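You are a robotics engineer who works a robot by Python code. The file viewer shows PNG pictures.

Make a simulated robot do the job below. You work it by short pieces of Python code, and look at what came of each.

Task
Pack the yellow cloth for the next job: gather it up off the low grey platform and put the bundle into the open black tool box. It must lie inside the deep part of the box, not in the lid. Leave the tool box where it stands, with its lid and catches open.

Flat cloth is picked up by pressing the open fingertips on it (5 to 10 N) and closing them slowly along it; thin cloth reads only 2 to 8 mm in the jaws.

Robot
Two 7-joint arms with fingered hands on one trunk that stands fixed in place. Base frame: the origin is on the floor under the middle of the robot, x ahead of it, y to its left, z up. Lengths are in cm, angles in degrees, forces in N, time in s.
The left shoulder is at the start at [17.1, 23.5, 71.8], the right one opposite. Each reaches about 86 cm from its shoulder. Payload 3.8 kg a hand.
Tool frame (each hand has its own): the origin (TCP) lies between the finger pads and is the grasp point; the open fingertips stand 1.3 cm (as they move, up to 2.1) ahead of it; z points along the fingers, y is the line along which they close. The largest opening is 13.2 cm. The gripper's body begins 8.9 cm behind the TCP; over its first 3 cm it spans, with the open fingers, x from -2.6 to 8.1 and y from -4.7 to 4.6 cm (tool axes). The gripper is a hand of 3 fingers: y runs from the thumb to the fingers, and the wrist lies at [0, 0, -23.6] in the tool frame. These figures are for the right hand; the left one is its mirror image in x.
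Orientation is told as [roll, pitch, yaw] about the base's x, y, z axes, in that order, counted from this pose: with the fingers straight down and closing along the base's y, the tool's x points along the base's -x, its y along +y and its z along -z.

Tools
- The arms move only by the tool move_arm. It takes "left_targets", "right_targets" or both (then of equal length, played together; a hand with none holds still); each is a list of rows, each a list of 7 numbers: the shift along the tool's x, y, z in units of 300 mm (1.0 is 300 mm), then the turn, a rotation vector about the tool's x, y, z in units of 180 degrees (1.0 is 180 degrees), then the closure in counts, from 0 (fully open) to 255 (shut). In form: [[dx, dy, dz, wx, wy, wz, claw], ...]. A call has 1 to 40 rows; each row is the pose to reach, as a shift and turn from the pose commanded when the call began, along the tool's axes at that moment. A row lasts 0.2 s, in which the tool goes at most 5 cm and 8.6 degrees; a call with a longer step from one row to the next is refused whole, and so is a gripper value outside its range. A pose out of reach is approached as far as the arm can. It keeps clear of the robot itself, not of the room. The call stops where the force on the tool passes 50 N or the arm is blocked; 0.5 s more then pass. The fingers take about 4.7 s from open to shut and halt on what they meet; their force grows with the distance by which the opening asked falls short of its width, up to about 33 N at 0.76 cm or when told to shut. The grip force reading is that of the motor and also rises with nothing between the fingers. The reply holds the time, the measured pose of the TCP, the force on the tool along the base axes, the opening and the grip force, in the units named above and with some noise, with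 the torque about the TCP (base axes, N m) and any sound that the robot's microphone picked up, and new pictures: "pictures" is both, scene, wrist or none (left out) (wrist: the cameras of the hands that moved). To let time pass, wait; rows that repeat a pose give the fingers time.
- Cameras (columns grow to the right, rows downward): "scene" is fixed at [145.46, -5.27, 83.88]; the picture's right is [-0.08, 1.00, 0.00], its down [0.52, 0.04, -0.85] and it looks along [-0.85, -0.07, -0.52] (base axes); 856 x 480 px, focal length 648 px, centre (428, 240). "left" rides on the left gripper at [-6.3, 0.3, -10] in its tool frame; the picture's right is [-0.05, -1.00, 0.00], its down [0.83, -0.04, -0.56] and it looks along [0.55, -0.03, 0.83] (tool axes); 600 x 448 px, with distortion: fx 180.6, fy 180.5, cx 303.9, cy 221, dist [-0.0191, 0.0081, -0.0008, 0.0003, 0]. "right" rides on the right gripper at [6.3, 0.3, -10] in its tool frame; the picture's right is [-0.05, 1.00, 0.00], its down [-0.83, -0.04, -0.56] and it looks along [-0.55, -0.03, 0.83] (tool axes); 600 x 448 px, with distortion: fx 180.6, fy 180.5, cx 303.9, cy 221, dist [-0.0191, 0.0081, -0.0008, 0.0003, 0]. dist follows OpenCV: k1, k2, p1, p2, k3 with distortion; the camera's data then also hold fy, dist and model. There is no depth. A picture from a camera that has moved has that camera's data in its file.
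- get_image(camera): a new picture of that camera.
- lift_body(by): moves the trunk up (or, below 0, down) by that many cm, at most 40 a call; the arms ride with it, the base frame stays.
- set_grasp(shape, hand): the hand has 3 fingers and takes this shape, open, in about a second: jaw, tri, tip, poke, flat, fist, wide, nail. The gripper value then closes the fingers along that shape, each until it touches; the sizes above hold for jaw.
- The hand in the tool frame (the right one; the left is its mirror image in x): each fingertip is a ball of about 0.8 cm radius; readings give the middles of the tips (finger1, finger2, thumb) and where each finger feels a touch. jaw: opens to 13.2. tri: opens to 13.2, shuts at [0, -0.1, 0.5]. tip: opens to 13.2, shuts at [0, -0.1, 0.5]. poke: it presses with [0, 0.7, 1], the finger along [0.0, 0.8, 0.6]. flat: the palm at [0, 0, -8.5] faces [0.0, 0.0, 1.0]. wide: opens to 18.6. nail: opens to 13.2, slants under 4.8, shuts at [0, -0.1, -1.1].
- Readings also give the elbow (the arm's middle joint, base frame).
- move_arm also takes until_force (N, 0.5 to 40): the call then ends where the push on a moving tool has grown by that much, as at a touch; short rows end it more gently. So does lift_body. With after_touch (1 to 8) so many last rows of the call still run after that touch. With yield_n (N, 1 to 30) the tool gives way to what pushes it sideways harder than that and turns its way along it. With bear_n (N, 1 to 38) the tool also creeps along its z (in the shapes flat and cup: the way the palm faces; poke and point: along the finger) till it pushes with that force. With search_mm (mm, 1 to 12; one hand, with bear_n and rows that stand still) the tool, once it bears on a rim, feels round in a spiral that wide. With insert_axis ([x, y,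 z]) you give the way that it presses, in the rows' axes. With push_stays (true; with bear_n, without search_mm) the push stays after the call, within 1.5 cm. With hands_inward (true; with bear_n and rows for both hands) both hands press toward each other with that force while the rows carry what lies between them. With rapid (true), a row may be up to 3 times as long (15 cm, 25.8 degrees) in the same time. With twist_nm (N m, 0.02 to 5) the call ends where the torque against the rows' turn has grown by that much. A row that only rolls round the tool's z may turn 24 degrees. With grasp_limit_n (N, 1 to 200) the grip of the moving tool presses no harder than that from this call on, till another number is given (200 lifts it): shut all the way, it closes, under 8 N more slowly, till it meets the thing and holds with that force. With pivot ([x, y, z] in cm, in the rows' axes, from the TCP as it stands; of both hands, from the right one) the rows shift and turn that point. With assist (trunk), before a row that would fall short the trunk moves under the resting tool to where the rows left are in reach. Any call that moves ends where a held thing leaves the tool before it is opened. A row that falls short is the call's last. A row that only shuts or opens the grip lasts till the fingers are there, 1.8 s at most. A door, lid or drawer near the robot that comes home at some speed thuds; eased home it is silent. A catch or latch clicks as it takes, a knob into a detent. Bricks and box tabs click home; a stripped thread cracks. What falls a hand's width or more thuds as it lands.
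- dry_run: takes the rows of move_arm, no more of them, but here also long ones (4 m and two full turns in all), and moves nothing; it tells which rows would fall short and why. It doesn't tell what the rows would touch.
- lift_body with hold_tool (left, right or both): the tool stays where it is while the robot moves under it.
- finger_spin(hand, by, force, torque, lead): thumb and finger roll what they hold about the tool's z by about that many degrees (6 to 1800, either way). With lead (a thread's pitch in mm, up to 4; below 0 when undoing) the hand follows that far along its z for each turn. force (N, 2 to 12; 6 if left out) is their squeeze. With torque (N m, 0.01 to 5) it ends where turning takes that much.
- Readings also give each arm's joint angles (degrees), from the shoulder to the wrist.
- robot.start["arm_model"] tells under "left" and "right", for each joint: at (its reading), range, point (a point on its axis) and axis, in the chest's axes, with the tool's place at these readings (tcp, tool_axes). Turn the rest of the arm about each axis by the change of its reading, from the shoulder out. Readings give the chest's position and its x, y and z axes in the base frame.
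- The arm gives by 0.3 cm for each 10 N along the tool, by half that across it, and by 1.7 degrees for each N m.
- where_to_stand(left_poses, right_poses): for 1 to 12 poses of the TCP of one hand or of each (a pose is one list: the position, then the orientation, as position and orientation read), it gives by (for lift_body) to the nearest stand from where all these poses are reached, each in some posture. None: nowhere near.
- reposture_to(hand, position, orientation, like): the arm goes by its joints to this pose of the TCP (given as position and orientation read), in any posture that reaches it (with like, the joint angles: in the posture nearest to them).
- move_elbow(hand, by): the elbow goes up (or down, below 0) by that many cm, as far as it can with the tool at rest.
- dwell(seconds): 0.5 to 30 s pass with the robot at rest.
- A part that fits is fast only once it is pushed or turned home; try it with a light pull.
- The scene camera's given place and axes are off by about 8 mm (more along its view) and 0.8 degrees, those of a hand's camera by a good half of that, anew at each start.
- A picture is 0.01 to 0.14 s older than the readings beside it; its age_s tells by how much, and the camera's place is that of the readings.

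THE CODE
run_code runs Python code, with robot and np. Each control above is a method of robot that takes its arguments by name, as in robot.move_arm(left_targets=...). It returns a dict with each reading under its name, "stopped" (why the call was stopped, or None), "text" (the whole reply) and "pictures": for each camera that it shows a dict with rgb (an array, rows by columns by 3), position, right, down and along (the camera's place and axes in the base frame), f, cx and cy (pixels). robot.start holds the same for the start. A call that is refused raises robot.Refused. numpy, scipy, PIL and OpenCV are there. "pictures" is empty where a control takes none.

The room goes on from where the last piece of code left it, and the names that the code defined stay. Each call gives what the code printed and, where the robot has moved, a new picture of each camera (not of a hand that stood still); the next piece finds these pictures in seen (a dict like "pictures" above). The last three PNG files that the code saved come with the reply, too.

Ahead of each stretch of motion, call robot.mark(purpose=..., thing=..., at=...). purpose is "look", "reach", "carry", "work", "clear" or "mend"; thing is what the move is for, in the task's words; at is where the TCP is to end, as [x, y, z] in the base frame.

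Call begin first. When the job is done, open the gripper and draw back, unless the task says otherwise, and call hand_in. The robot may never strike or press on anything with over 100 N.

Request:
begin()

```text
The code runs in /workdir/runs/start0.
time_s: 0.0
left_position: [55.17, 18.21, 53.71]
left_orientation: [0.0, 0.0, 0.0]
left_force: [0.5, 0.3, -0.3]
left_moment: [-0.03, 0.01, 0.0]
left_grip_width: 13.2
left_finger_force: 0.0
left_shape: jaw
left_fingertips: [[-1.18, 7.34, 0.51], [1.23, 7.45, 0.5], [0.0, -7.49, 0.44]]
left_joint angles: [104.9, 64.5, -36.2, 113.8, -94.2, 113.6, -21.3]
left_elbow: [42.69, 42.54, 65.44]
right_position: [50.65, -33.63, 57.23]
right_orientation: [0.0, -0.1, 0.0]
right_force: [-0.9, -0.1, 0.6]
right_moment: [0.0, 0.03, 0.0]
right_grip_width: 13.19
right_finger_force: 0.0
right_shape: jaw
right_fingertips: [[1.15, 7.36, 0.51], [-1.17, 7.44, 0.48], [-0.03, -7.54, 0.35]]
right_joint angles: [78.2, 93.1, -9.8, 118.5, 98.6, -107.1, -40.7]
right_elbow: [30.07, -53.26, 71.9]
trunk travel left (down, up): [-3.2, 45.0]
chest position: [12.5, 0.05, 73.07]
chest axes: [[0.6756, -0.0001, -0.7373], [0.0002, 1.0, 0.0], [0.7373, -0.0002, 0.6756]]
at 0 s; pictures: scene, right, left
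```

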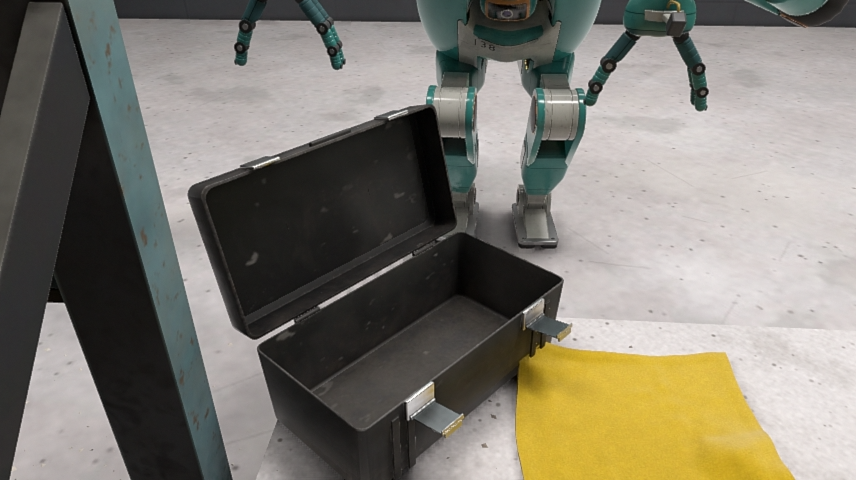

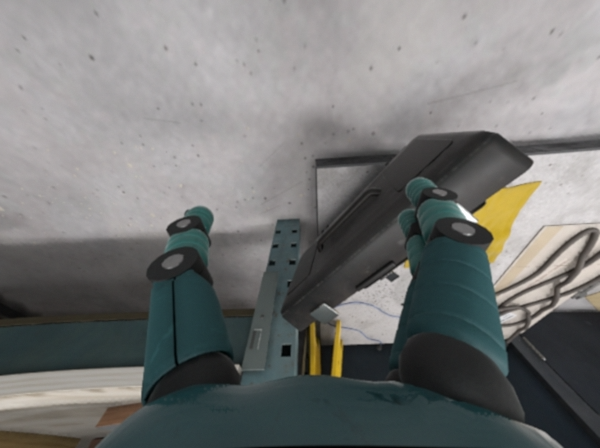

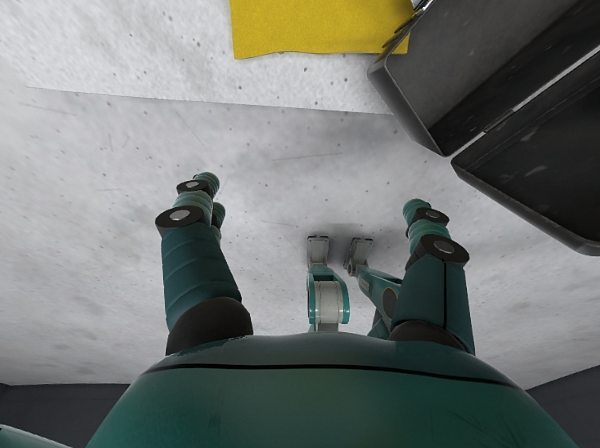

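```python
from PIL import Image
import cv2
S=robot.start
print(S.keys())
for k,p in S['pictures'].items():
    print(k,{a:(b if a!='rgb' else b.shape) for a,b in p.items()})
    im=Image.fromarray(p['rgb']); im.resize((im.width*2,im.height*2),Image.LANCZOS).save(f'{k}0.png')
print(S['arm_model'])
```

```text
dict_keys(['stopped', 'text', 'time_s', 'left_position', 'left_orientation', 'left_force', 'left_moment', 'left_grip_width', 'left_finger_force', 'left_shape', 'left_fingertips', 'left_joint angles', 'left_elbow', 'right_position', 'right_orientation', 'right_force', 'right_moment', 'right_grip_width', 'right_finger_force', 'right_shape', 'right_fingertips', 'right_joint angles', 'right_elbow', 'trunk travel left (down, up)', 'chest position', 'chest axes', 'pictures', 'arm_model'])
scene {'position': array([145.46,  -5.27,  83.88]), 'right': array([-0.0764,  0.9971,  0.    ]), 'down': array([ 0.5192,  0.0398, -0.8537]), 'along': array([-0.8512, -0.0652, -0.5208]), 'f': 648.4, 'cx': 428.0, 'cy': 240.0, 'age_s': 0.076, 'rgb': (480, 856, 3)}
right {'position': array([ 44.35, -33.19,  67.33]), 'right': array([ 0.0509,  0.9987, -0.0021]), 'down': array([ 0.8306, -0.0412,  0.5553]), 'along': array([ 0.5546, -0.0301, -0.8317]), 'f': 180.6, 'cx': 303.9, 'cy': 221.0, 'fy': 180.5, 'dist': array([-0.0191,  0.0081, -0.0008,  0.0003,  0.    ]), 'model': 'radial', 'age_s': 0.034, 'rgb': (448, 600, 3)}
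left {'position': array([61.62, 18.53, 63.8 ]), 'right': array([ 0.0517, -0.9987,  0.0015]), 'down': array([-0.831 , -0.0423,  0.5547]), 'along': array([-0.5539, -0.0299, -0.8321]), 'f': 180.6, 'cx': 303.9, 'cy': 221.0, 'fy': 180.5, 'dist': array([-0.0191,  0.0081, -0.0008,  0.0003,  0.    ]), 'model': 'radial', 'age_s': 0.021, 'rgb': (448, 600, 3)}
{'left': {'at': [104.91, 64.52, -36.25, 113.82, -94.25, 113.57, -21.31], 'range': [[-66.0, 170.0], [-23.0, 147.0], [-147.0, 147.0], [2.0, 144.0], [-164.0, 164.0], [-115.0, 115.0], [-172.0, 172.0]], 'point': [[2.0, 17.39, 0.0], [3.97, 23.53, 2.45], [10.3, 29.83, 6.16], [25.71, 42.61, 17.0], [27.07, 35.47, 23.82], [25.66, 18.18, 34.25], [29.71, 18.18, 30.54]], 'axis': [[0.0, -0.9553, -0.2955], [-0.2574, -0.2856, 0.9232], [-0.6549, -0.651, -0.3839], [0.7252, -0.3984, -0.5615], [0.07, 0.854, -0.5155], [0.6293, 0.3632, 0.6871], [-0.7374, 0.0, 0.6754]], 'slides': [False, False, False, False, False, False, False], 'tcp': [43.08, 18.18, 18.29], 'tool_axes': [[-0.6754, 0.0003, -0.7374], [0.0002, 1.0, 0.0003], [0.7374, 0.0, -0.6754]]}, 'right': {'at': [78.21, 93.1, -9.75, 118.52, 98.58, -107.07, -40.65], 'range': [[-66.0, 170.0], [-23.0, 147.0], [-147.0, 147.0], [2.0, 144.0], [-164.0, 164.0], [-115.0, 115.0], [-172.0, 172.0]], 'point': [[2.0, -17.39, 0.0], [4.0, -23.81, 1.55], [6.3, -32.92, 3.86], [12.75, -53.23, 11.86], [15.83, -48.32, 19.97], [19.97, -33.63, 33.26], [24.02, -33.64, 29.55]], 'axis': [[0.0, -0.9553, 0.2955], [-0.2043, -0.2893, -0.9352], [0.2383, -0.9413, 0.2391], [-0.9011, -0.1224, 0.4159], [0.2045, 0.7258, 0.6568], [0.5124, -0.6511, 0.5599], [0.7372, -0.0008, -0.6757]], 'slides': [False, False, False, False, False, False, False], 'tcp': [37.39, -33.65, 17.29], 'tool_axes': [[-0.6757, -0.0005, -0.7372], [0.0003, 1.0, -0.001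], [0.7372, -0.0008, -0.6757]]}}
at 0 s; pictures: scene0.png, right0.png, left0.png
```

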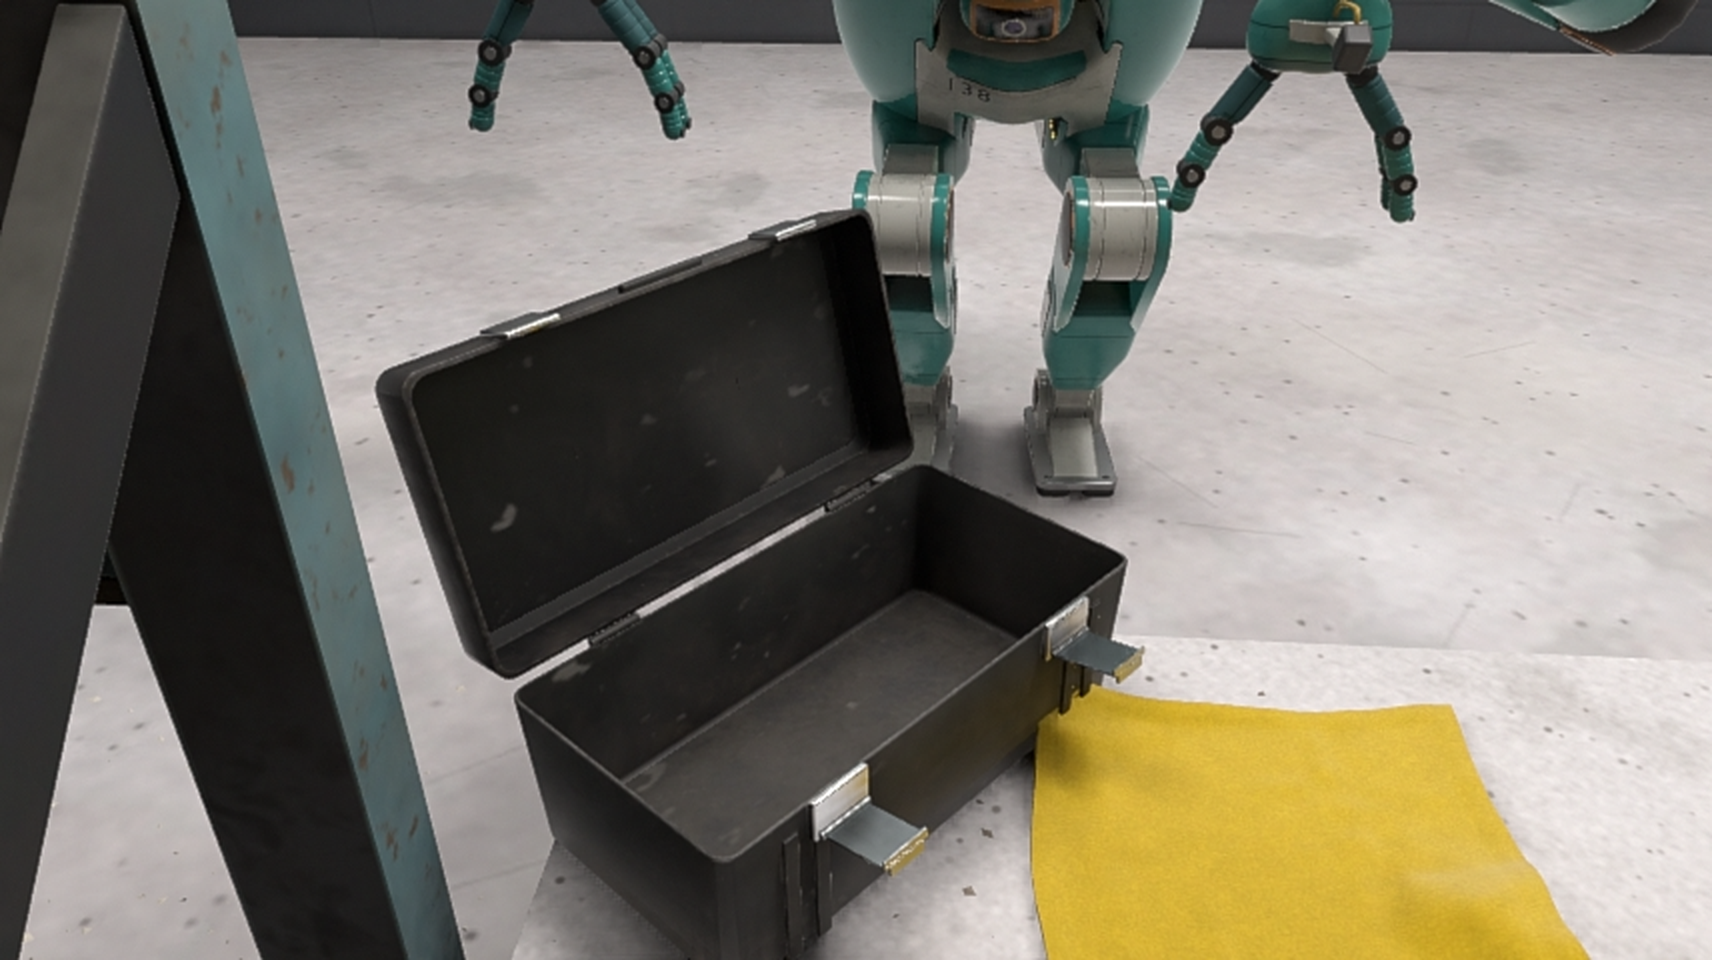

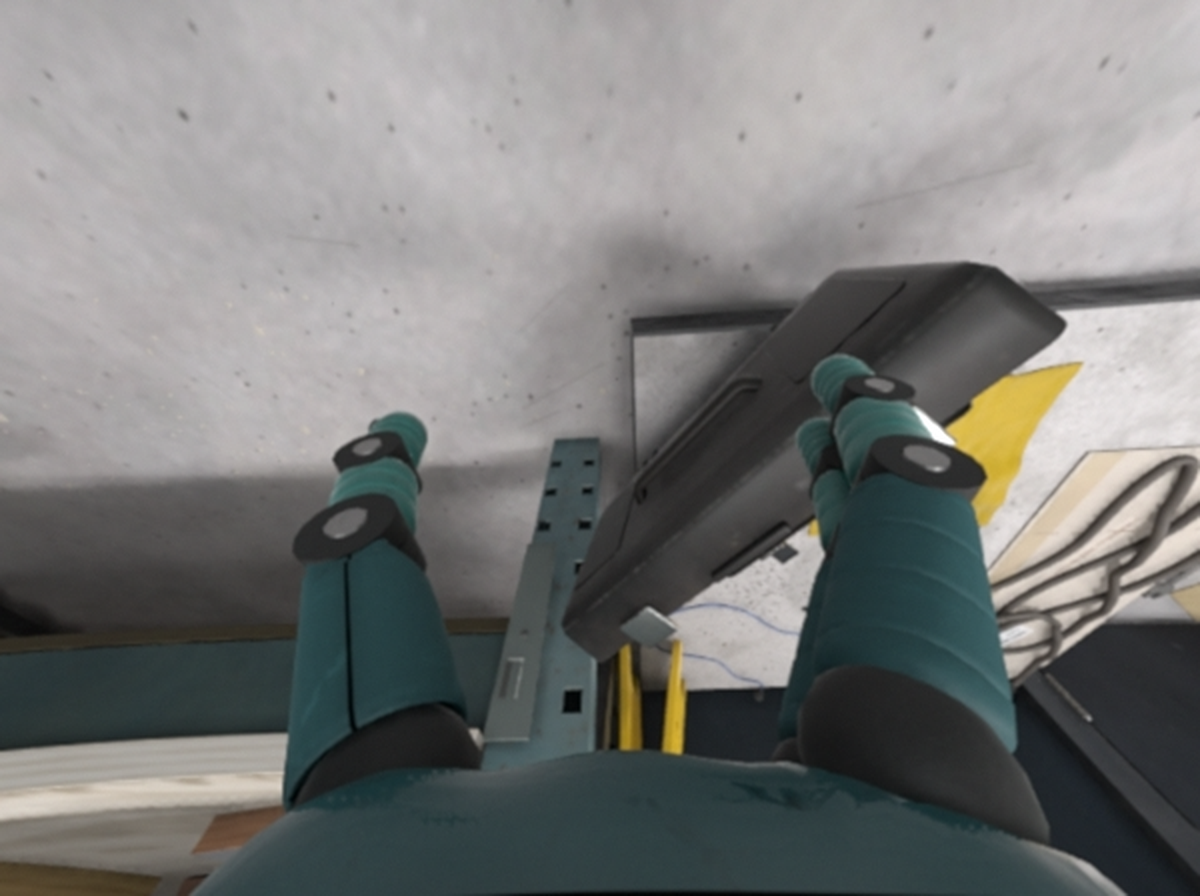

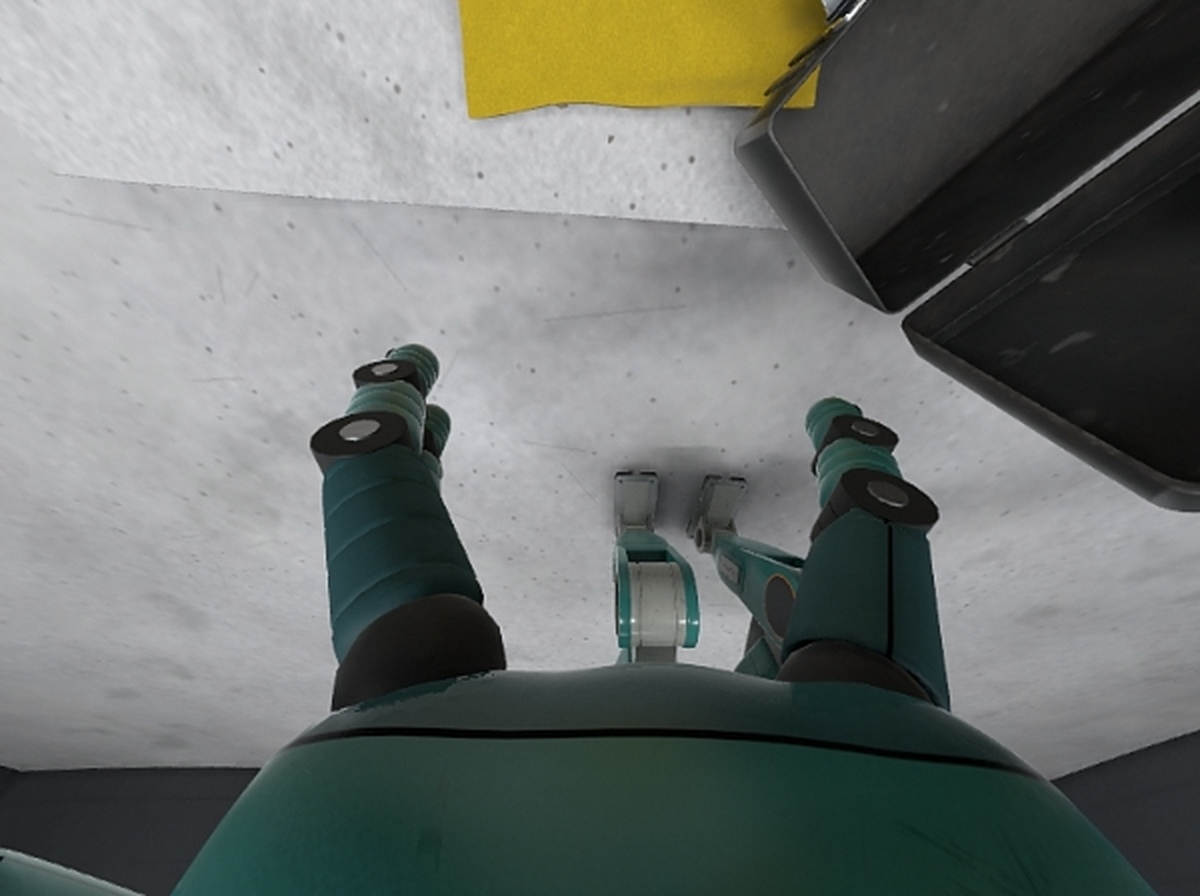

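```python
P0=S['pictures']
def ray(p,u,v):
    if 'dist' in p:
        K=np.array([[p['f'],0,p['cx']],[0,p['fy'],p['cy']],[0,0,1]])
        x,y=cv2.undistortPoints(np.array([[[u,v]]],float),K,np.array(p['dist']))[0,0]
    else:
        x,y=(u-p['cx'])/p['f'],(v-p['cy'])/p['f']
    d=p['right']*x+p['down']*y+p['along']
    return np.array(p['position']),d/np.linalg.norm(d)
def onz(p,u,v,z):
    o,d=ray(p,u,v); return o+d*(z-o[2])/d[2]
def tri(*obs):
    A=np.zeros((3,3));b=np.zeros(3);rs=[ray(*o) for o in obs]
    for o,d in rs:
        M=np.eye(3)-np.outer(d,d);A+=M;b+=M@o
    x=np.linalg.solve(A,b)
    return x.round(1),[round(float(np.linalg.norm(np.cross(x-o,d))),2) for o,d in rs]
def proj(p,X):
    X=np.atleast_2d(X)-p['position']
    c=np.stack([X@p['right'],X@p['down'],X@p['along']],1)
    if 'dist' in p:
        K=np.array([[p['f'],0,p['cx']],[0,p['fy'],p['cy']],[0,0,1]])
        return cv2.projectPoints(c,np.zeros(3),np.zeros(3),K,np.array(p['dist']))[0][:,0]
    return c[:,:2]/c[:,2:]*p['f']+[p['cx'],p['cy']]
def crop(p,box,s,name,gamma=1):
    a=p['rgb'].astype(float)/255
    a=(a**gamma*255).astype(np.uint8)
    im=Image.fromarray(a).crop(box); im.resize((im.width*s,im.height*s),Image.BICUBIC).save(name)
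crop(P0['left'],(340,0,520,180),6,'a.png',0.6)
crop(P0['scene'],(440,220,620,400),6,'b.png',0.6)
sc,L,R=P0['scene'],P0['left'],P0['right']
print('cloth near-left corner',tri((sc,725.5,352.5),(L,235,59),(R,541,181.5)))
print('box rim corner (front, +y)',tri((sc,562,279),(L,370,72)))
print('box rim corner (hinge, +y)',tri((sc,459,233),(L,445,156)))
```

```text
cloth near-left corner (array([67.4, 33. , 18.3]), [0.8, 1.08, 0.62])
box rim corner (front, +y) (array([65.7,  8.6, 29.2]), [0.22, 0.22])
box rim corner (hinge, +y) (array([54.8, -7.3, 30.2]), [0.22, 0.22])
at 0 s; pictures: a.png, b.png
```

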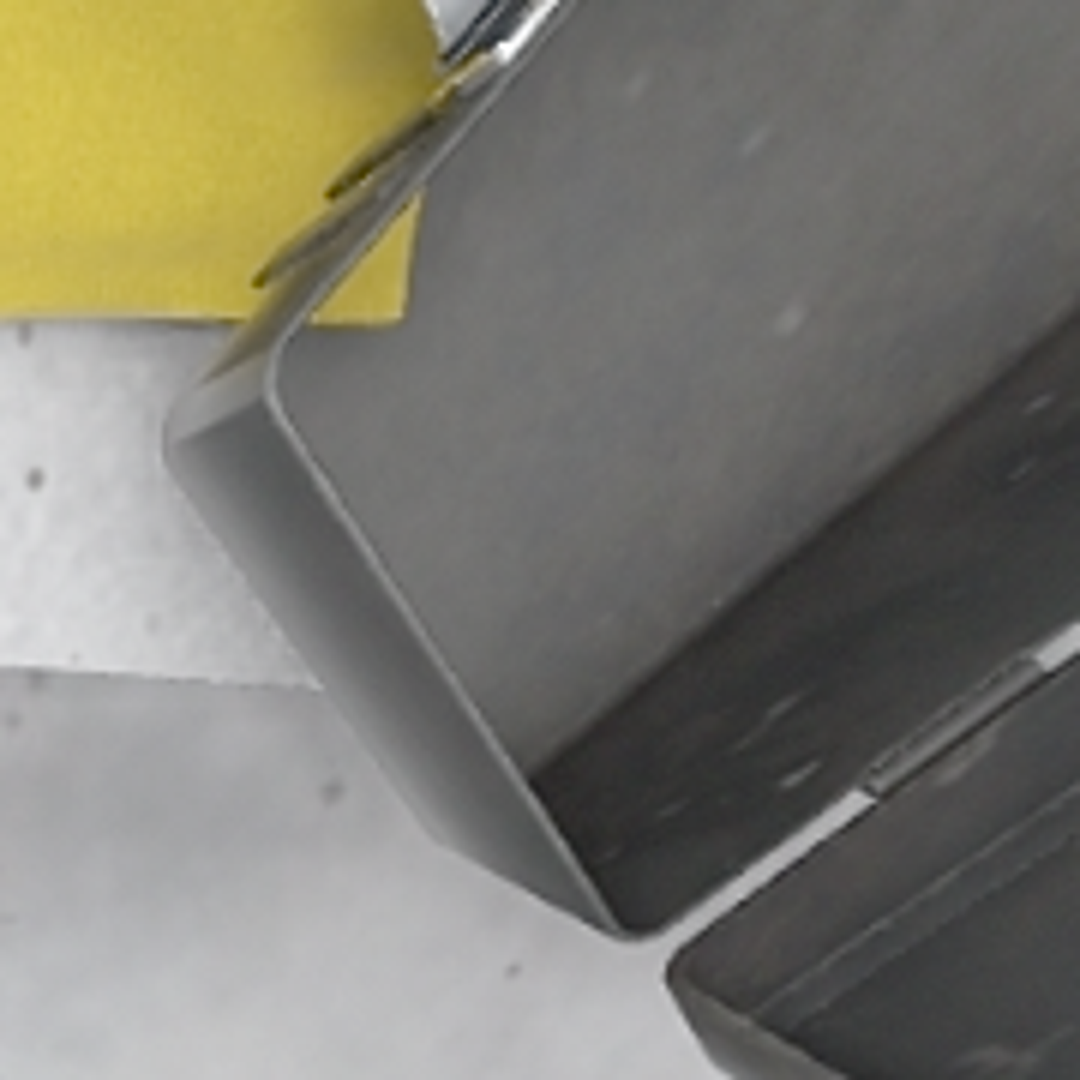

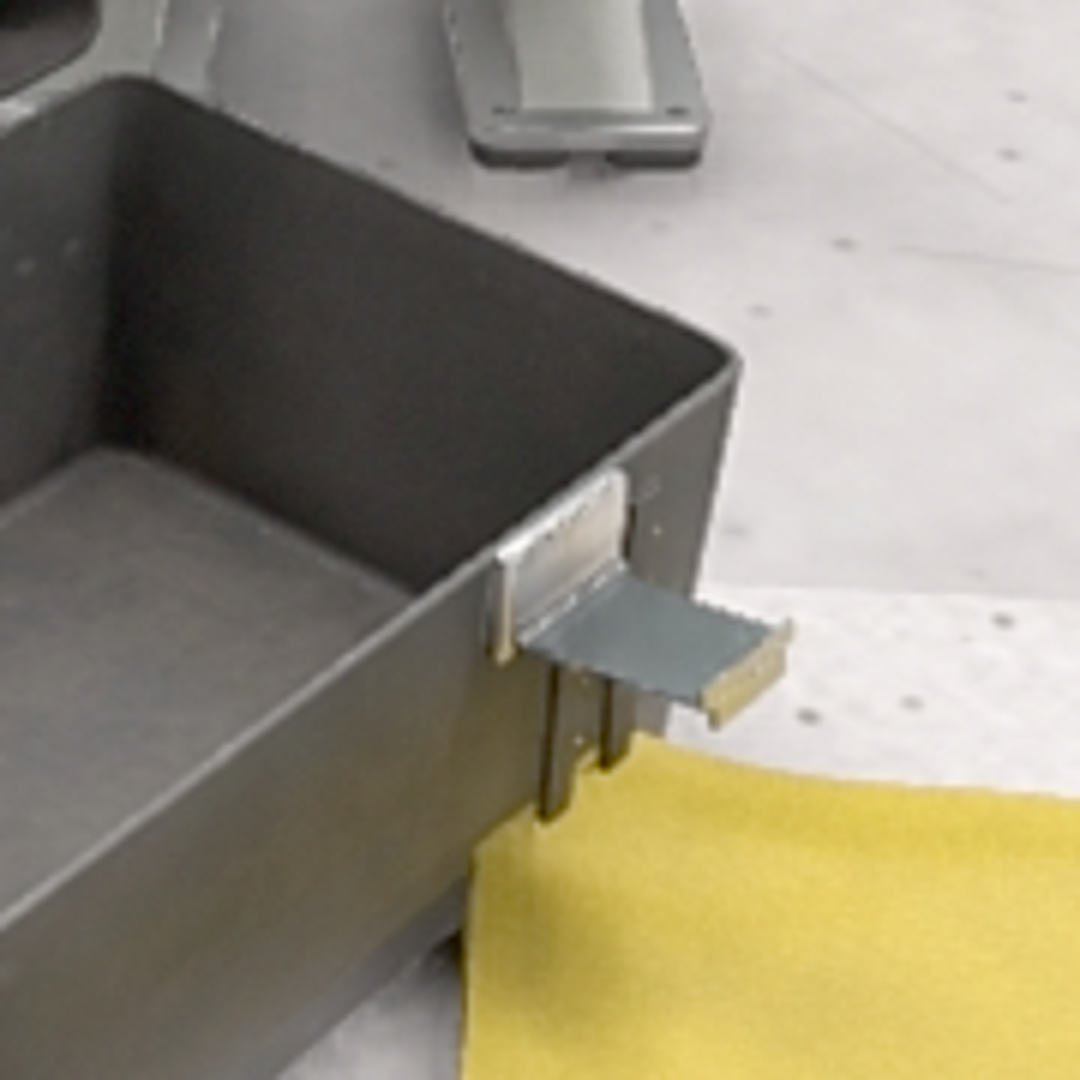

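```python
crop(R,(380,120,600,340),5,'a.png',0.8)
crop(sc,(560,290,856,480),4,'b.png',1.5)
crop(L,(100,0,400,130),4,'c.png',1.5)
# tips for camera check
def R_of(o):
    from scipy.spatial.transform import Rotation as Rot
    return Rot.from_euler('xyz',o,degrees=True).as_matrix()@np.diag([-1,1,-1])
for h in ('left','right'):
    T=np.array(S[h+'_position'])+np.array(S[h+'_fingertips'])@R_of(S[h+'_orientation']).T
    print(h,proj(sc,T).round(1)*2, proj(P0[h],T).round(1)*2)
```

```text
left [[1398.   207.8]
 [1390.   196.2]
 [1178.8  195.8]] [[380.8 386. ]
 [397.4 447.6]
 [820.8 437.6]]
right [[674.4 113.4]
 [669.4 121.8]
 [474.6 111.4]] [[833.  382.4]
 [816.6 443.2]
 [387.8 435.6]]
at 0 s; pictures: a.png, b.png, c.png
```

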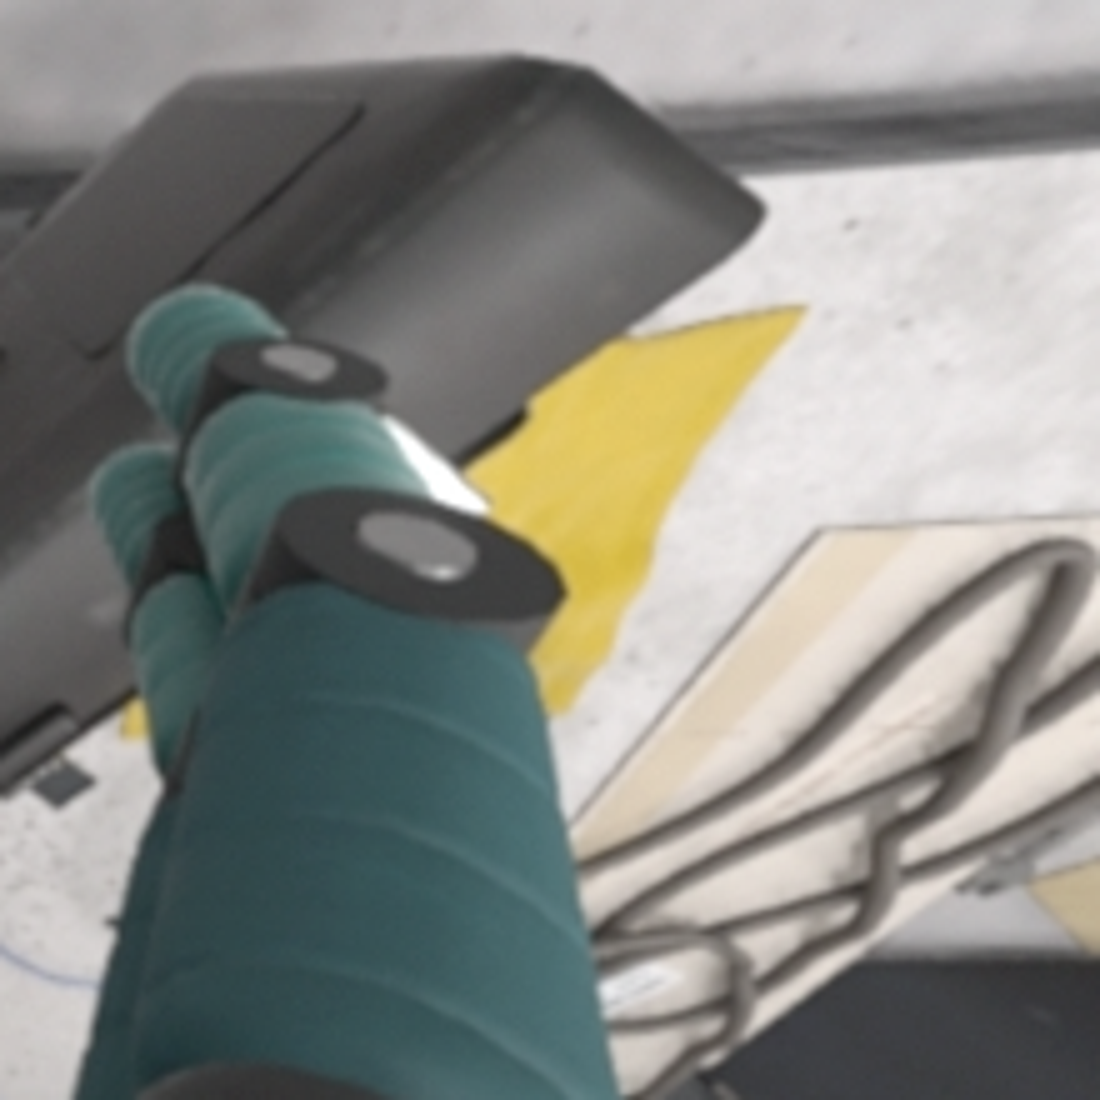

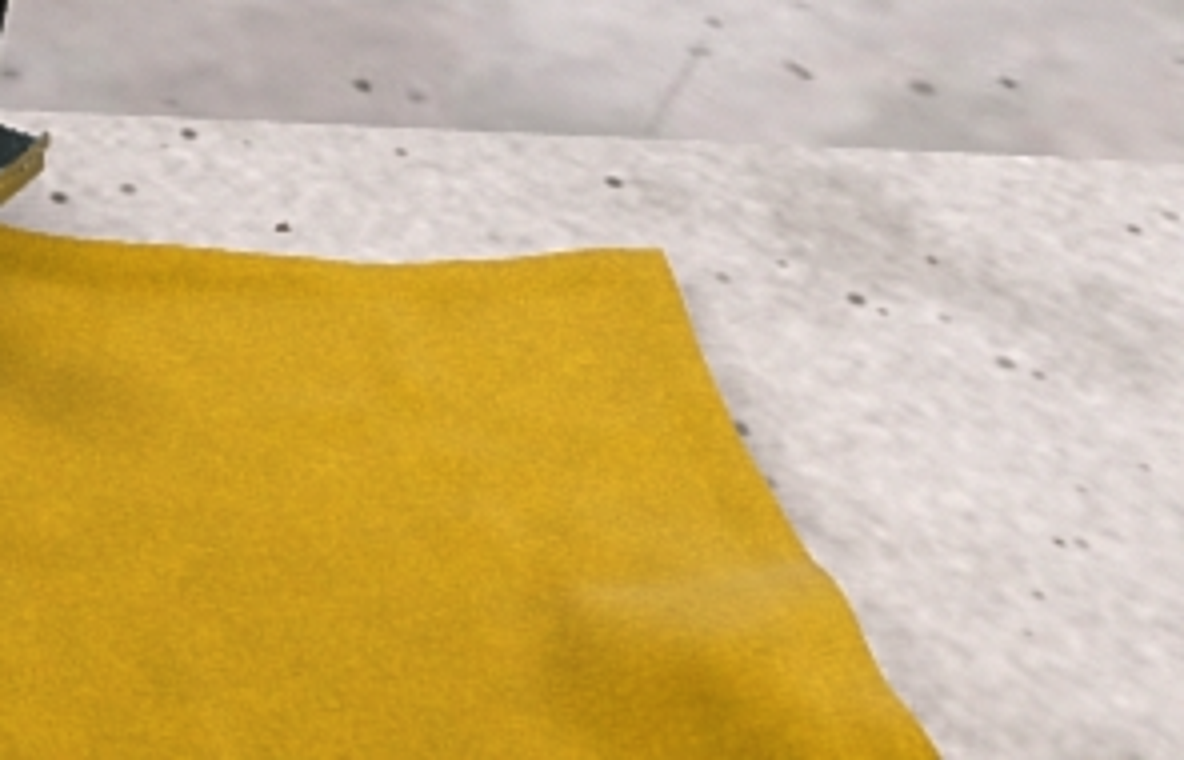

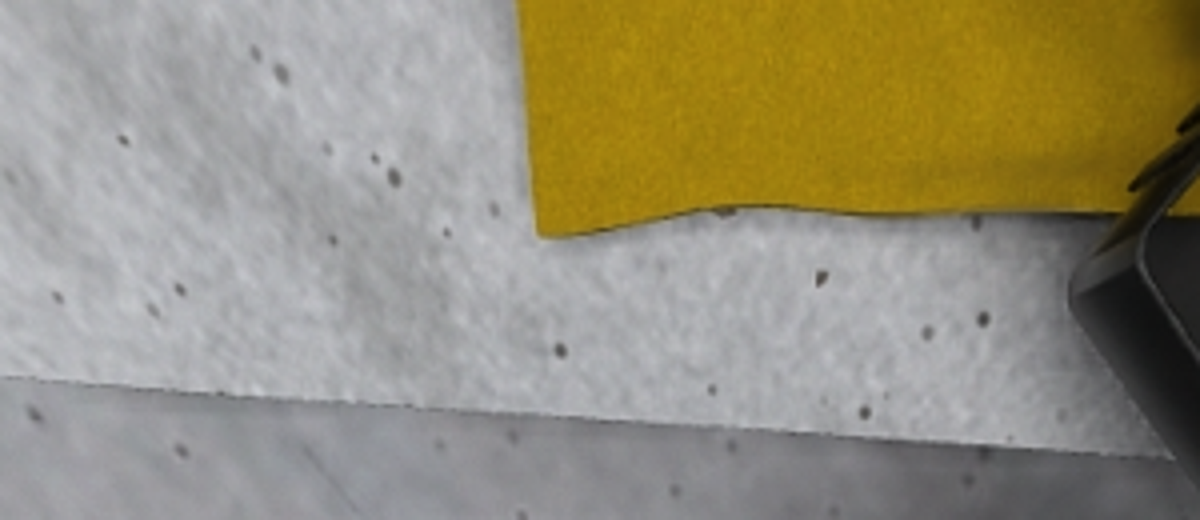

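```python
pairs=[((614,182),(560,350)),((283,227),(821,278)),((189,133),(865,412)),((59,197),(983,319)),((128,188),(928,333)),((401,152),(712,390)),((856,299),(394,177)),((932,260),(333,240)),((1133,229),(181,290)),((1005,362),(282,73))]
for a,b in pairs:
    print(tri((sc,560+a[0]/4,290+a[1]/4),(L,100+b[0]/4,b[1]/4)))
for z in (16,17.5):
    print('z',z)
    print(' cloth', [onz(sc,*q,z).round(1) for q in [(725.5,352.5),(794,479),(523,479),(517,420),(519,362)]])
    print(' cloth R',[onz(R,*q,z).round(1) for q in [(541,181.5),(493,263),(404,267.5)]])
    print(' cloth L',[onz(L,*q,z).round(1) for q in [(235,59),(407.5,54)]])
    print(' board R',[onz(R,*q,z).round(1) for q in [(544,226),(494,286)]])
for z in (29,30):
    print('rim',z,[onz(sc,*q,z).round(1) for q in [(563,279),(459,232),(257,347),(361,431)]])
print('catch tip',[onz(sc,*q,27).round(1) for q in [(571,324),(558,336),(463,415),(444,431)]])
print('lid top +y',tri((sc,434,106),(R,533,162)), tri((sc,434,106),(L,592,250)))
print('lid top -y',tri((sc,203,190),(R,300,330)))
```

```text
(array([63.5, 32.4, 18.3]), [0.78, 0.78])
(array([67. , 19.1, 18.3]), [0.69, 0.69])
(array([61.7, 16.5, 18.5]), [0.65, 0.65])
(array([65.9, 10.9, 18.4]), [0.62, 0.62])
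(array([65.2, 13.6, 18.4]), [0.65, 0.65])
(array([62.2, 24.6, 18.4]), [0.72, 0.72])
(array([69.7, 39.3, 18.1]), [0.83, 0.83])
(array([67.3, 42.9, 18.1]), [0.87, 0.87])
(array([64.9, 51.2, 18. ]), [0.93, 0.93])
(array([72.7, 43.3, 18.1]), [0.87, 0.87])
z 16
 cloth [array([64.7, 35.2, 16. ]), array([88.3, 36.4, 16. ]), array([90.9,  2.5, 16. ]), array([81.2,  2.1, 16. ]), array([69.3,  2.9, 16. ])]
 cloth R [array([68. , 36.5, 16. ]), array([103.1,  41.1,  16. ]), array([103.9,   5.3,  16. ])]
 cloth L [array([68. , 32.6, 16. ]), array([70.5, -1.6, 16. ])]
 board R [array([84.9, 48.7, 16. ]), array([118.5,  49.6,  16. ])]
z 17.5
 cloth [array([66.5, 34.3, 17.5]), array([89.6, 35.4, 17.5]), array([92.1,  2.3, 17.5]), array([82.6,  2. , 17.5]), array([71. ,  2.7, 17.5])]
 cloth R [array([67.3, 34.5, 17.5]), array([101.4,  38.9,  17.5]), array([102.1,   4.1,  17.5])]
 cloth L [array([67.8, 32.2, 17.5]), array([70.2, -1. , 17.5])]
 board R [array([83.8, 46.3, 17.5]), array([116.4,  47.1,  17.5])]
rim 29 [array([65.3,  8.6, 29. ]), array([52.8, -7.2, 29. ]), array([ 83.6, -31.9,  29. ]), array([ 96.4, -16.4,  29. ])]
rim 30 [array([66.7,  8.4, 30. ]), array([54.5, -7.2, 30. ]), array([ 84.8, -31.5,  30. ]), array([ 97.3, -16.2,  30. ])]
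catch tip [array([73.3,  9.1, 27. ]), array([76.1,  7.1, 27. ]), array([91.3, -5.3, 27. ]), array([93.9, -7.4, 27. ])]
lid top +y (array([ 50.3, -11.6,  49.8]), [0.08, 0.08]) (array([ 50.4, -11.7,  49.9]), [0.14, 0.14])
lid top -y (array([ 81.3, -35.9,  50.1]), [0.06, 0.06])
at 0 s; pictures: none, as the robot has not moved
```

```python
from scipy.spatial.transform import Rotation as Rot, Slerp
print(R_of([0,-20,0]).round(2))
for pit in (0,-10,-20,-30,-40):
    out=[]
    for x in (72,74,76,78,80,82,84,86):
        r=robot.where_to_stand(left_poses=[[x,19,19,0,pit,0]])
        out.append((x,r.get('by')))
    print(pit,out)
print(r)
```

```text
[[-0.94  0.    0.34]
 [ 0.    1.    0.  ]
 [-0.34  0.   -0.94]]
0 [(72, None), (74, None), (76, None), (78, None), (80, None), (82, None), (84, None), (86, None)]
-10 [(72, 0.0), (74, None), (76, None), (78, None), (80, None), (82, None), (84, None), (86, None)]
-20 [(72, 0.0), (74, 0.0), (76, None), (78, None), (80, None), (82, None), (84, None), (86, None)]
-30 [(72, 0.0), (74, 0.0), (76, 0.0), (78, 0.0), (80, None), (82, None), (84, None), (86, None)]
-40 [(72, 0.0), (74, 0.0), (76, 0.0), (78, 0.0), (80, 0.0), (82, None), (84, None), (86, None)]
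{'stopped': None, 'text': 'by: None', 'by': None, 'pictures': {}}
at 0 s; pictures: scene
```

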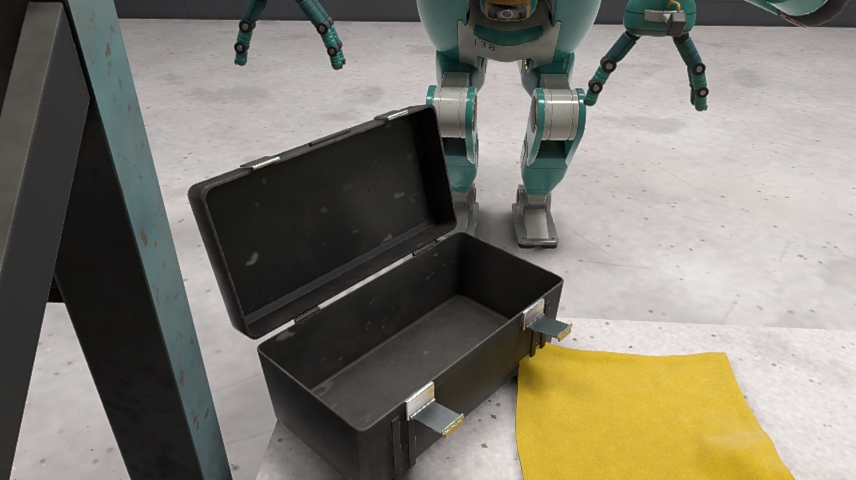

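```python
def path_rows(p0,R0,poses,claws):
    rows=[]
    for (p,Rm),c in zip(poses,claws):
        d=R0.T@(np.array(p,float)-p0)/30.
        w=Rot.from_matrix(R0.T@Rm).as_rotvec()/np.pi
        rows.append([*map(float,d),*map(float,w),float(c)])
    return rows
cp=np.array(S['left_position'],float); cR=R_of(S['left_orientation'])
def dry(*ps):
    r=robot.dry_run(left_targets=path_rows(cp,cR,[(p[:3],R_of(p[3:])) for p in ps],[0]*len(ps)))
    return r['text']
for p in ([74,20,19,0,-15,0],[76,20,19,0,-20,0],[77,20,19,0,-25,0],[78,20,19,0,-25,0],[78,20,19,0,-30,0],[80,20,19,0,-30,0],[82,20,19,0,-35,0],[84,20,19,0,-40,0]):
    print(p,dry([p[0]-2,p[1],32,*p[3:]],p))
```

```text
[74, 20, 19, 0, -15, 0] every row is in reach
left fingertips at the last pose, as now bent (base frame): [[75.4, 27.4, 18.8], [73.1, 27.4, 18.2], [74.2, 12.5, 18.6]]
[76, 20, 19, 0, -20, 0] every row is in reach
left fingertips at the last pose, as now bent (base frame): [[77.4, 27.4, 18.9], [75.1, 27.4, 18.1], [76.2, 12.5, 18.6]]
[77, 20, 19, 0, -25, 0] every row is in reach
left fingertips at the last pose, as now bent (base frame): [[78.4, 27.4, 19.0], [76.2, 27.4, 18.0], [77.3, 12.5, 18.6]]
[78, 20, 19, 0, -25, 0] every row is in reach
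left fingertips at the last pose, as now bent (base frame): [[79.4, 27.4, 19.0], [77.2, 27.4, 18.0], [78.3, 12.5, 18.6]]
[78, 20, 19, 0, -30, 0] every row is in reach
left fingertips at the last pose, as now bent (base frame): [[79.4, 27.4, 19.1], [77.3, 27.4, 17.9], [78.3, 12.5, 18.6]]
[80, 20, 19, 0, -30, 0] every row is in reach
left fingertips at the last pose, as now bent (base frame): [[81.4, 27.4, 19.2], [79.3, 27.4, 17.9], [80.3, 12.5, 18.6]]
[82, 20, 19, 0, -35, 0] every row is in reach
left fingertips at the last pose, as now bent (base frame): [[83.4, 27.4, 19.3], [81.4, 27.4, 17.9], [82.3, 12.5, 18.7]]
[84, 20, 19, 0, -40, 0] every row is in reach
left fingertips at the last pose, as now bent (base frame): [[85.3, 27.4, 19.4], [83.5, 27.4, 17.8], [84.3, 12.5, 18.7]]
at 0 s; pictures: scene
```

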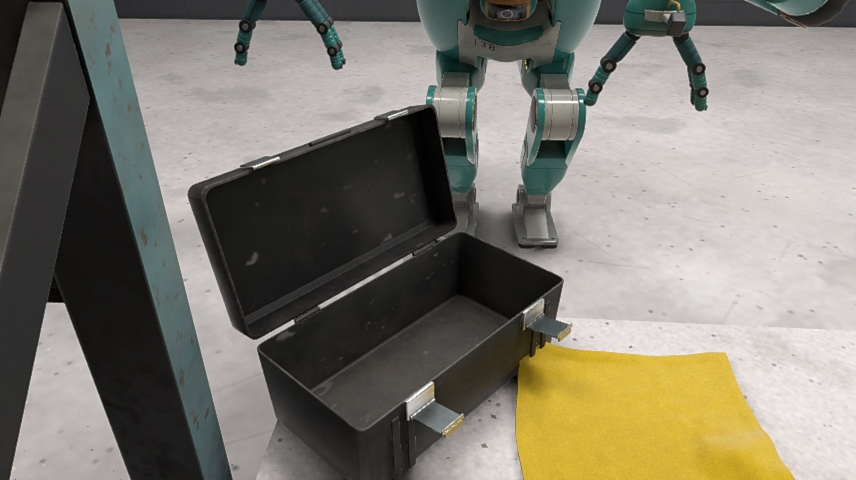

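```python
for pit in (0,-8,-12,-16,-20,-25,-30):
    last=None
    for x in np.arange(68,90,1.0):
        t=dry([x-2,20,32,0,pit,0],[x,20,18.7,0,pit,0])
        if not t.startswith('every'): break
        last=x
    print(pit,last,t[:420])
```

```text
0 71.0 left hand would fall short: row 2 (row 2: the arm is stretched; short by 0.3 cm and 0.0 degrees; another posture of the arm reaches the last pose; with assist the robot looks for a place from which the rows are in reach)
left fingertips at the last pose, as now bent (base frame): [[73.3, 27.4, 18.2], [70.9, 27.4, 18.2], [72.1, 12.5, 18.3]]
-8 75.0 left hand would fall short: row 2 (row 2: the arm is stretched; short by 1.5 cm and 0.0 degrees; no clear posture reaches the last pose from here; it does with the tool turned by [0.0, -30.0, 0.0] degrees about the base axes; with assist the robot looks for a place from which the rows are in reach)
left fingertips at the last pose, as now bent (base frame): [[77.3, 27.4, 18.4], [75.0, 27.4, 18.0], [76.1, 12.5, 18.3]]
-12 76.0 left hand would fall short: row 2 (row 2: the arm is stretched; short by 0.9 cm and 0.0 degrees; no clear posture reaches the last pose from here; it does with the tool turned by [0.0, -30.0, 0.0] degrees about the base axes; with assist the robot looks for a place from which the rows are in reach)
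left fingertips at the last pose, as now bent (base frame): [[78.4, 27.4, 18.4], [76.0, 27.4, 17.9], [77.2, 12.5, 18.3]]
-16 78.0 left hand would fall short: row 2 (row 2: the arm is stretched; short by 1.5 cm and 0.0 degrees; no clear posture reaches the last pose from here; with assist the robot looks for a place from which the rows are in reach)
left fingertips at the last pose, as now bent (base frame): [[80.4, 27.4, 18.5], [78.1, 27.4, 17.9], [79.2, 12.5, 18.3]]
-20 79.0 left hand would fall short: row 2 (row 2: the arm is stretched; short by 1.1 cm and 0.0 degrees; no clear posture reaches the last pose from here; with assist the robot looks for a place from which the rows are in reach)
left fingertips at the last pose, as now bent (base frame): [[81.4, 27.4, 18.6], [79.1, 27.4, 17.8], [80.2, 12.5, 18.3]]
-25 80.0 left hand would fall short: row 2 (row 2: the arm is stretched; short by 0.6 cm and 0.0 degrees; no clear posture reaches the last pose from here; with assist the robot looks for a place from which the rows are in reach)
left fingertips at the last pose, as now bent (base frame): [[82.4, 27.4, 18.7], [80.2, 27.4, 17.7], [81.3, 12.5, 18.3]]
-30 82.0 left hand would fall short: row 2 (row 2: the arm is stretched; short by 1.5 cm and 0.0 degrees; no clear posture reaches the last pose from here; with assist the robot looks for a place from which the rows are in reach)
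left fingertips at the last pose, as now bent (base frame): [[84.4, 27.4, 18.9], [82.3, 27.4, 17.7], [83.3, 12.5, 18.3]]
at 0 s; pictures: scene
```

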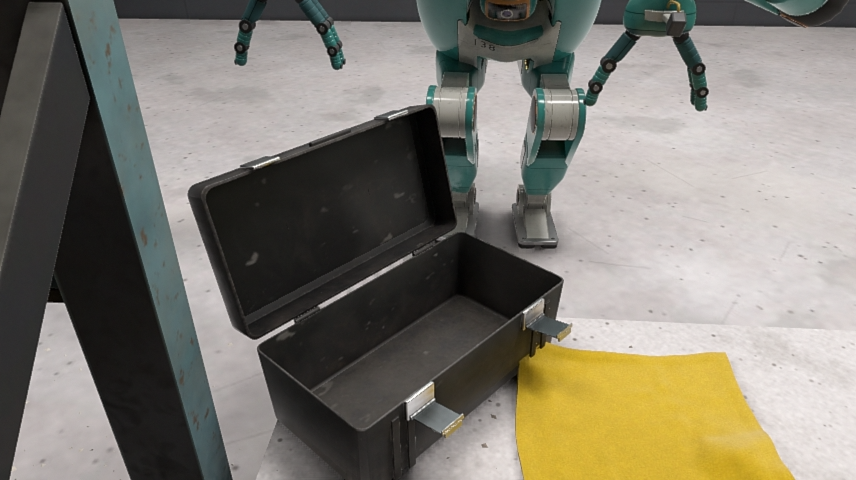

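```python
from scipy.interpolate import CubicSpline, PchipInterpolator
claw=0.0
def plan(wps,step=3.5,astep=6.0,c_end=None,nmin=3,ease=True):
    ps=[cp]+[np.array(w[:3],float) for w in wps]
    Rs=Rot.from_matrix([cR]+[R_of(w[3:]) for w in wps])
    seg=[max(np.linalg.norm(ps[i+1]-ps[i])/step,np.degrees((Rs[i].inv()*Rs[i+1]).magnitude())/astep,1e-3) for i in range(len(wps))]
    t=np.r_[0,np.cumsum(seg)]
    f=CubicSpline(t,ps,bc_type='natural'); sl=Slerp(t,Rs)
    n=min(40,max(nmin,int(np.ceil(t[-1]*1.05))+(2 if ease else 0)))
    w=np.ones(n)
    if ease and n>=5: w[0]=w[-1]=0.35; w[1]=w[-2]=0.75
    s=np.minimum(np.cumsum(w)/w.sum()*t[-1],t[-1])
    poses=[(f(a),sl(a).as_matrix()) for a in s]
    ce=claw if c_end is None else c_end
    return poses,list(claw+(ce-claw)*s/t[-1])
def run(poses,claws,**kw):
    global cp,cR,claw,last
    r=robot.move_arm(left_targets=path_rows(cp,cR,poses,claws),**kw)
    last=r
    if r['stopped'] or 'bear_n' in kw or np.linalg.norm(np.array(r['left_position'])-poses[-1][0])>0.8:
        cp=np.array(r['left_position'],float); cR=R_of(r['left_orientation'])
    else:
        cp,cR=np.array(poses[-1][0],float),poses[-1][1]
    claw=float(np.clip(claws[-1],0,255))
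    print('\n'.join(l for l in r['text'].split('\n') if not l.startswith('right') and not l.startswith('chest axes')))
    return r
poses,cl=plan([[68.5,21.3,41,1.2,-11,0],[77,20,22.5,2.1,-18,0]])
t=robot.dry_run(left_targets=path_rows(cp,cR,poses,cl))['text'];print(t)
if t.startswith('every'):
    robot.mark(purpose='reach',thing='yellow cloth',at=[77,20,19.8])
    run(poses,cl)
```

```text
every row is in reach
left fingertips at the last pose, as now bent (base frame): [[78.3, 27.4, 22.6], [76.0, 27.4, 21.9], [77.3, 12.5, 21.8]]
time_s: 3.3
left_position: [77.16, 20.02, 22.63]
left_orientation: [2.1, -17.9, -0.2]
left_force: [0.9, 0.4, -0.2]
left_moment: [-0.01, -0.01, -0.01]
left_grip_width: 13.2
left_finger_force: 0.1
left_shape: jaw
left_fingertips: [[-1.18, 7.34, 0.51], [1.23, 7.45, 0.5], [0.0, -7.49, 0.44]]
left_joint angles: [99.7, 38.3, -58.7, 46.3, -127.2, 57.5, -55.1]
left_elbow: [44.35, 30.69, 55.63]
left joints allow a turn about the tool's z of: [120.0, -240.0]
trunk travel left (down, up): [-3.2, 45.0]
chest position: [12.48, 0.05, 73.12]
at 3 s; pictures: scene, left
```

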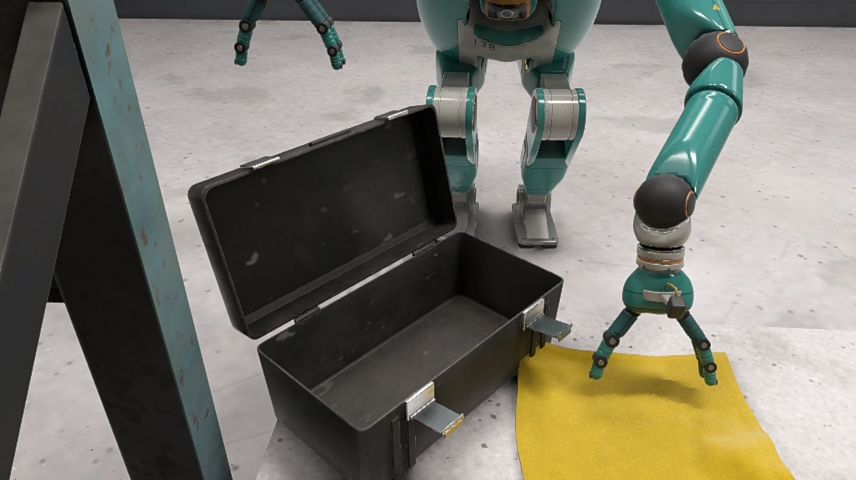

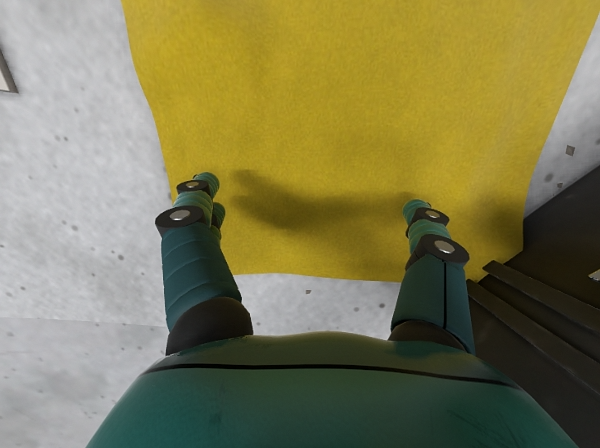

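```python
L1=seen['left']; sc1=seen['scene']
print(tri((L,100+821/4,278/4),(L1,308,292)), tri((sc,484.5,445.5),(L1,570,150)))
poses,cl=plan([[77.5,19.0,18.6,2.1,-18,0]],step=0.3,ease=False)
t=robot.dry_run(left_targets=path_rows(cp,cR,poses,cl))['text'];print(t)
robot.mark(purpose='reach',thing='yellow cloth',at=[77.4,19.3,19.8])
r=run(poses,cl,until_force=3)
```

```text
(array([67. , 18.7, 16.8]), [0.25, 0.25]) (array([84.1, -2.9, 15.5]), [1.3, 1.3])
every row is in reach
left fingertips at the last pose, as now bent (base frame): [[78.8, 26.4, 18.7], [76.5, 26.4, 18.0], [77.8, 11.5, 17.9]]
time_s: 6.3
left_position: [77.35, 19.28, 19.77]
left_orientation: [2.0, -17.8, 0.0]
left_force: [0.1, -0.4, 1.7]
left_moment: [-0.12, -0.04, 0.05]
left_grip_width: 13.21
left_finger_force: 0.0
left_shape: jaw
left_fingertips: [[-1.18, 7.34, 0.51], [1.23, 7.45, 0.5], [0.0, -7.49, 0.44]]
left_joint angles: [100.6, 32.2, -58.9, 34.5, -125.9, 52.2, -59.9]
left_elbow: [44.4, 26.77, 54.77]
left joints allow a turn about the tool's z of: [110.0, -240.0]
trunk travel left (down, up): [-3.2, 44.9]
chest position: [12.48, 0.05, 73.12]
stopped in row 12 (left hand): the force on the tool changed by as much as was asked; the commanded pose now lies on the row's line, as far along as the tool got
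at 6 s; pictures: scene, left
```

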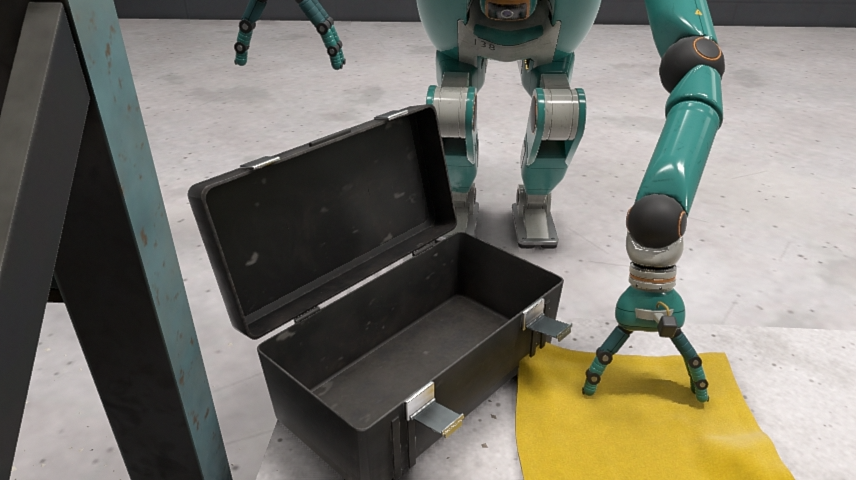

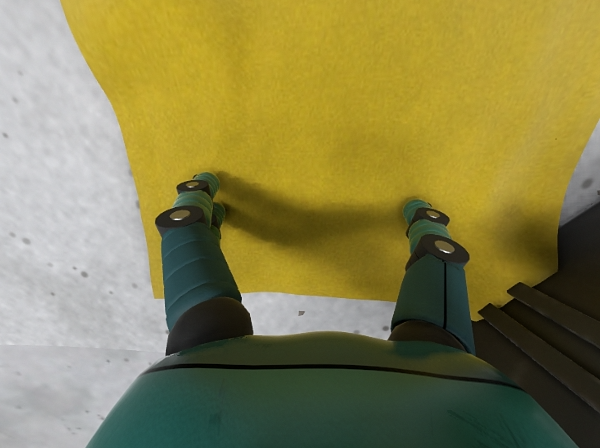

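```python
robot.mark(purpose='work',thing='yellow cloth',at=[77.4,19.3,19.8])
cl=[0,0,0]+list(np.linspace(8,128,16))
r=run([(cp,cR)]*len(cl),cl,bear_n=7)
```

```text
time_s: 14.4
left_position: [77.7, 19.38, 19.41]
left_orientation: [2.3, -18.1, -0.1]
left_force: [-1.6, 1.0, 4.4]
left_mean force: [-0.07, 0.2, 6.04]
left_moment: [0.09, 0.11, -0.03]
left_grip_width: 2.76
left_finger_force: 5.8
left_shape: jaw
left_fingertips: [[-1.19, 1.35, 0.11], [1.21, 1.36, 0.02], [0.05, -0.86, -0.28]]
left_joint angles: [100.9, 31.0, -59.0, 31.8, -125.7, 51.3, -60.8]
left_elbow: [44.35, 26.33, 54.59]
left joints allow a turn about the tool's z of: [110.0, -240.0]
trunk travel left (down, up): [-3.2, 44.9]
chest position: [12.46, 0.05, 73.12]
at 14 s; pictures: scene, left
```

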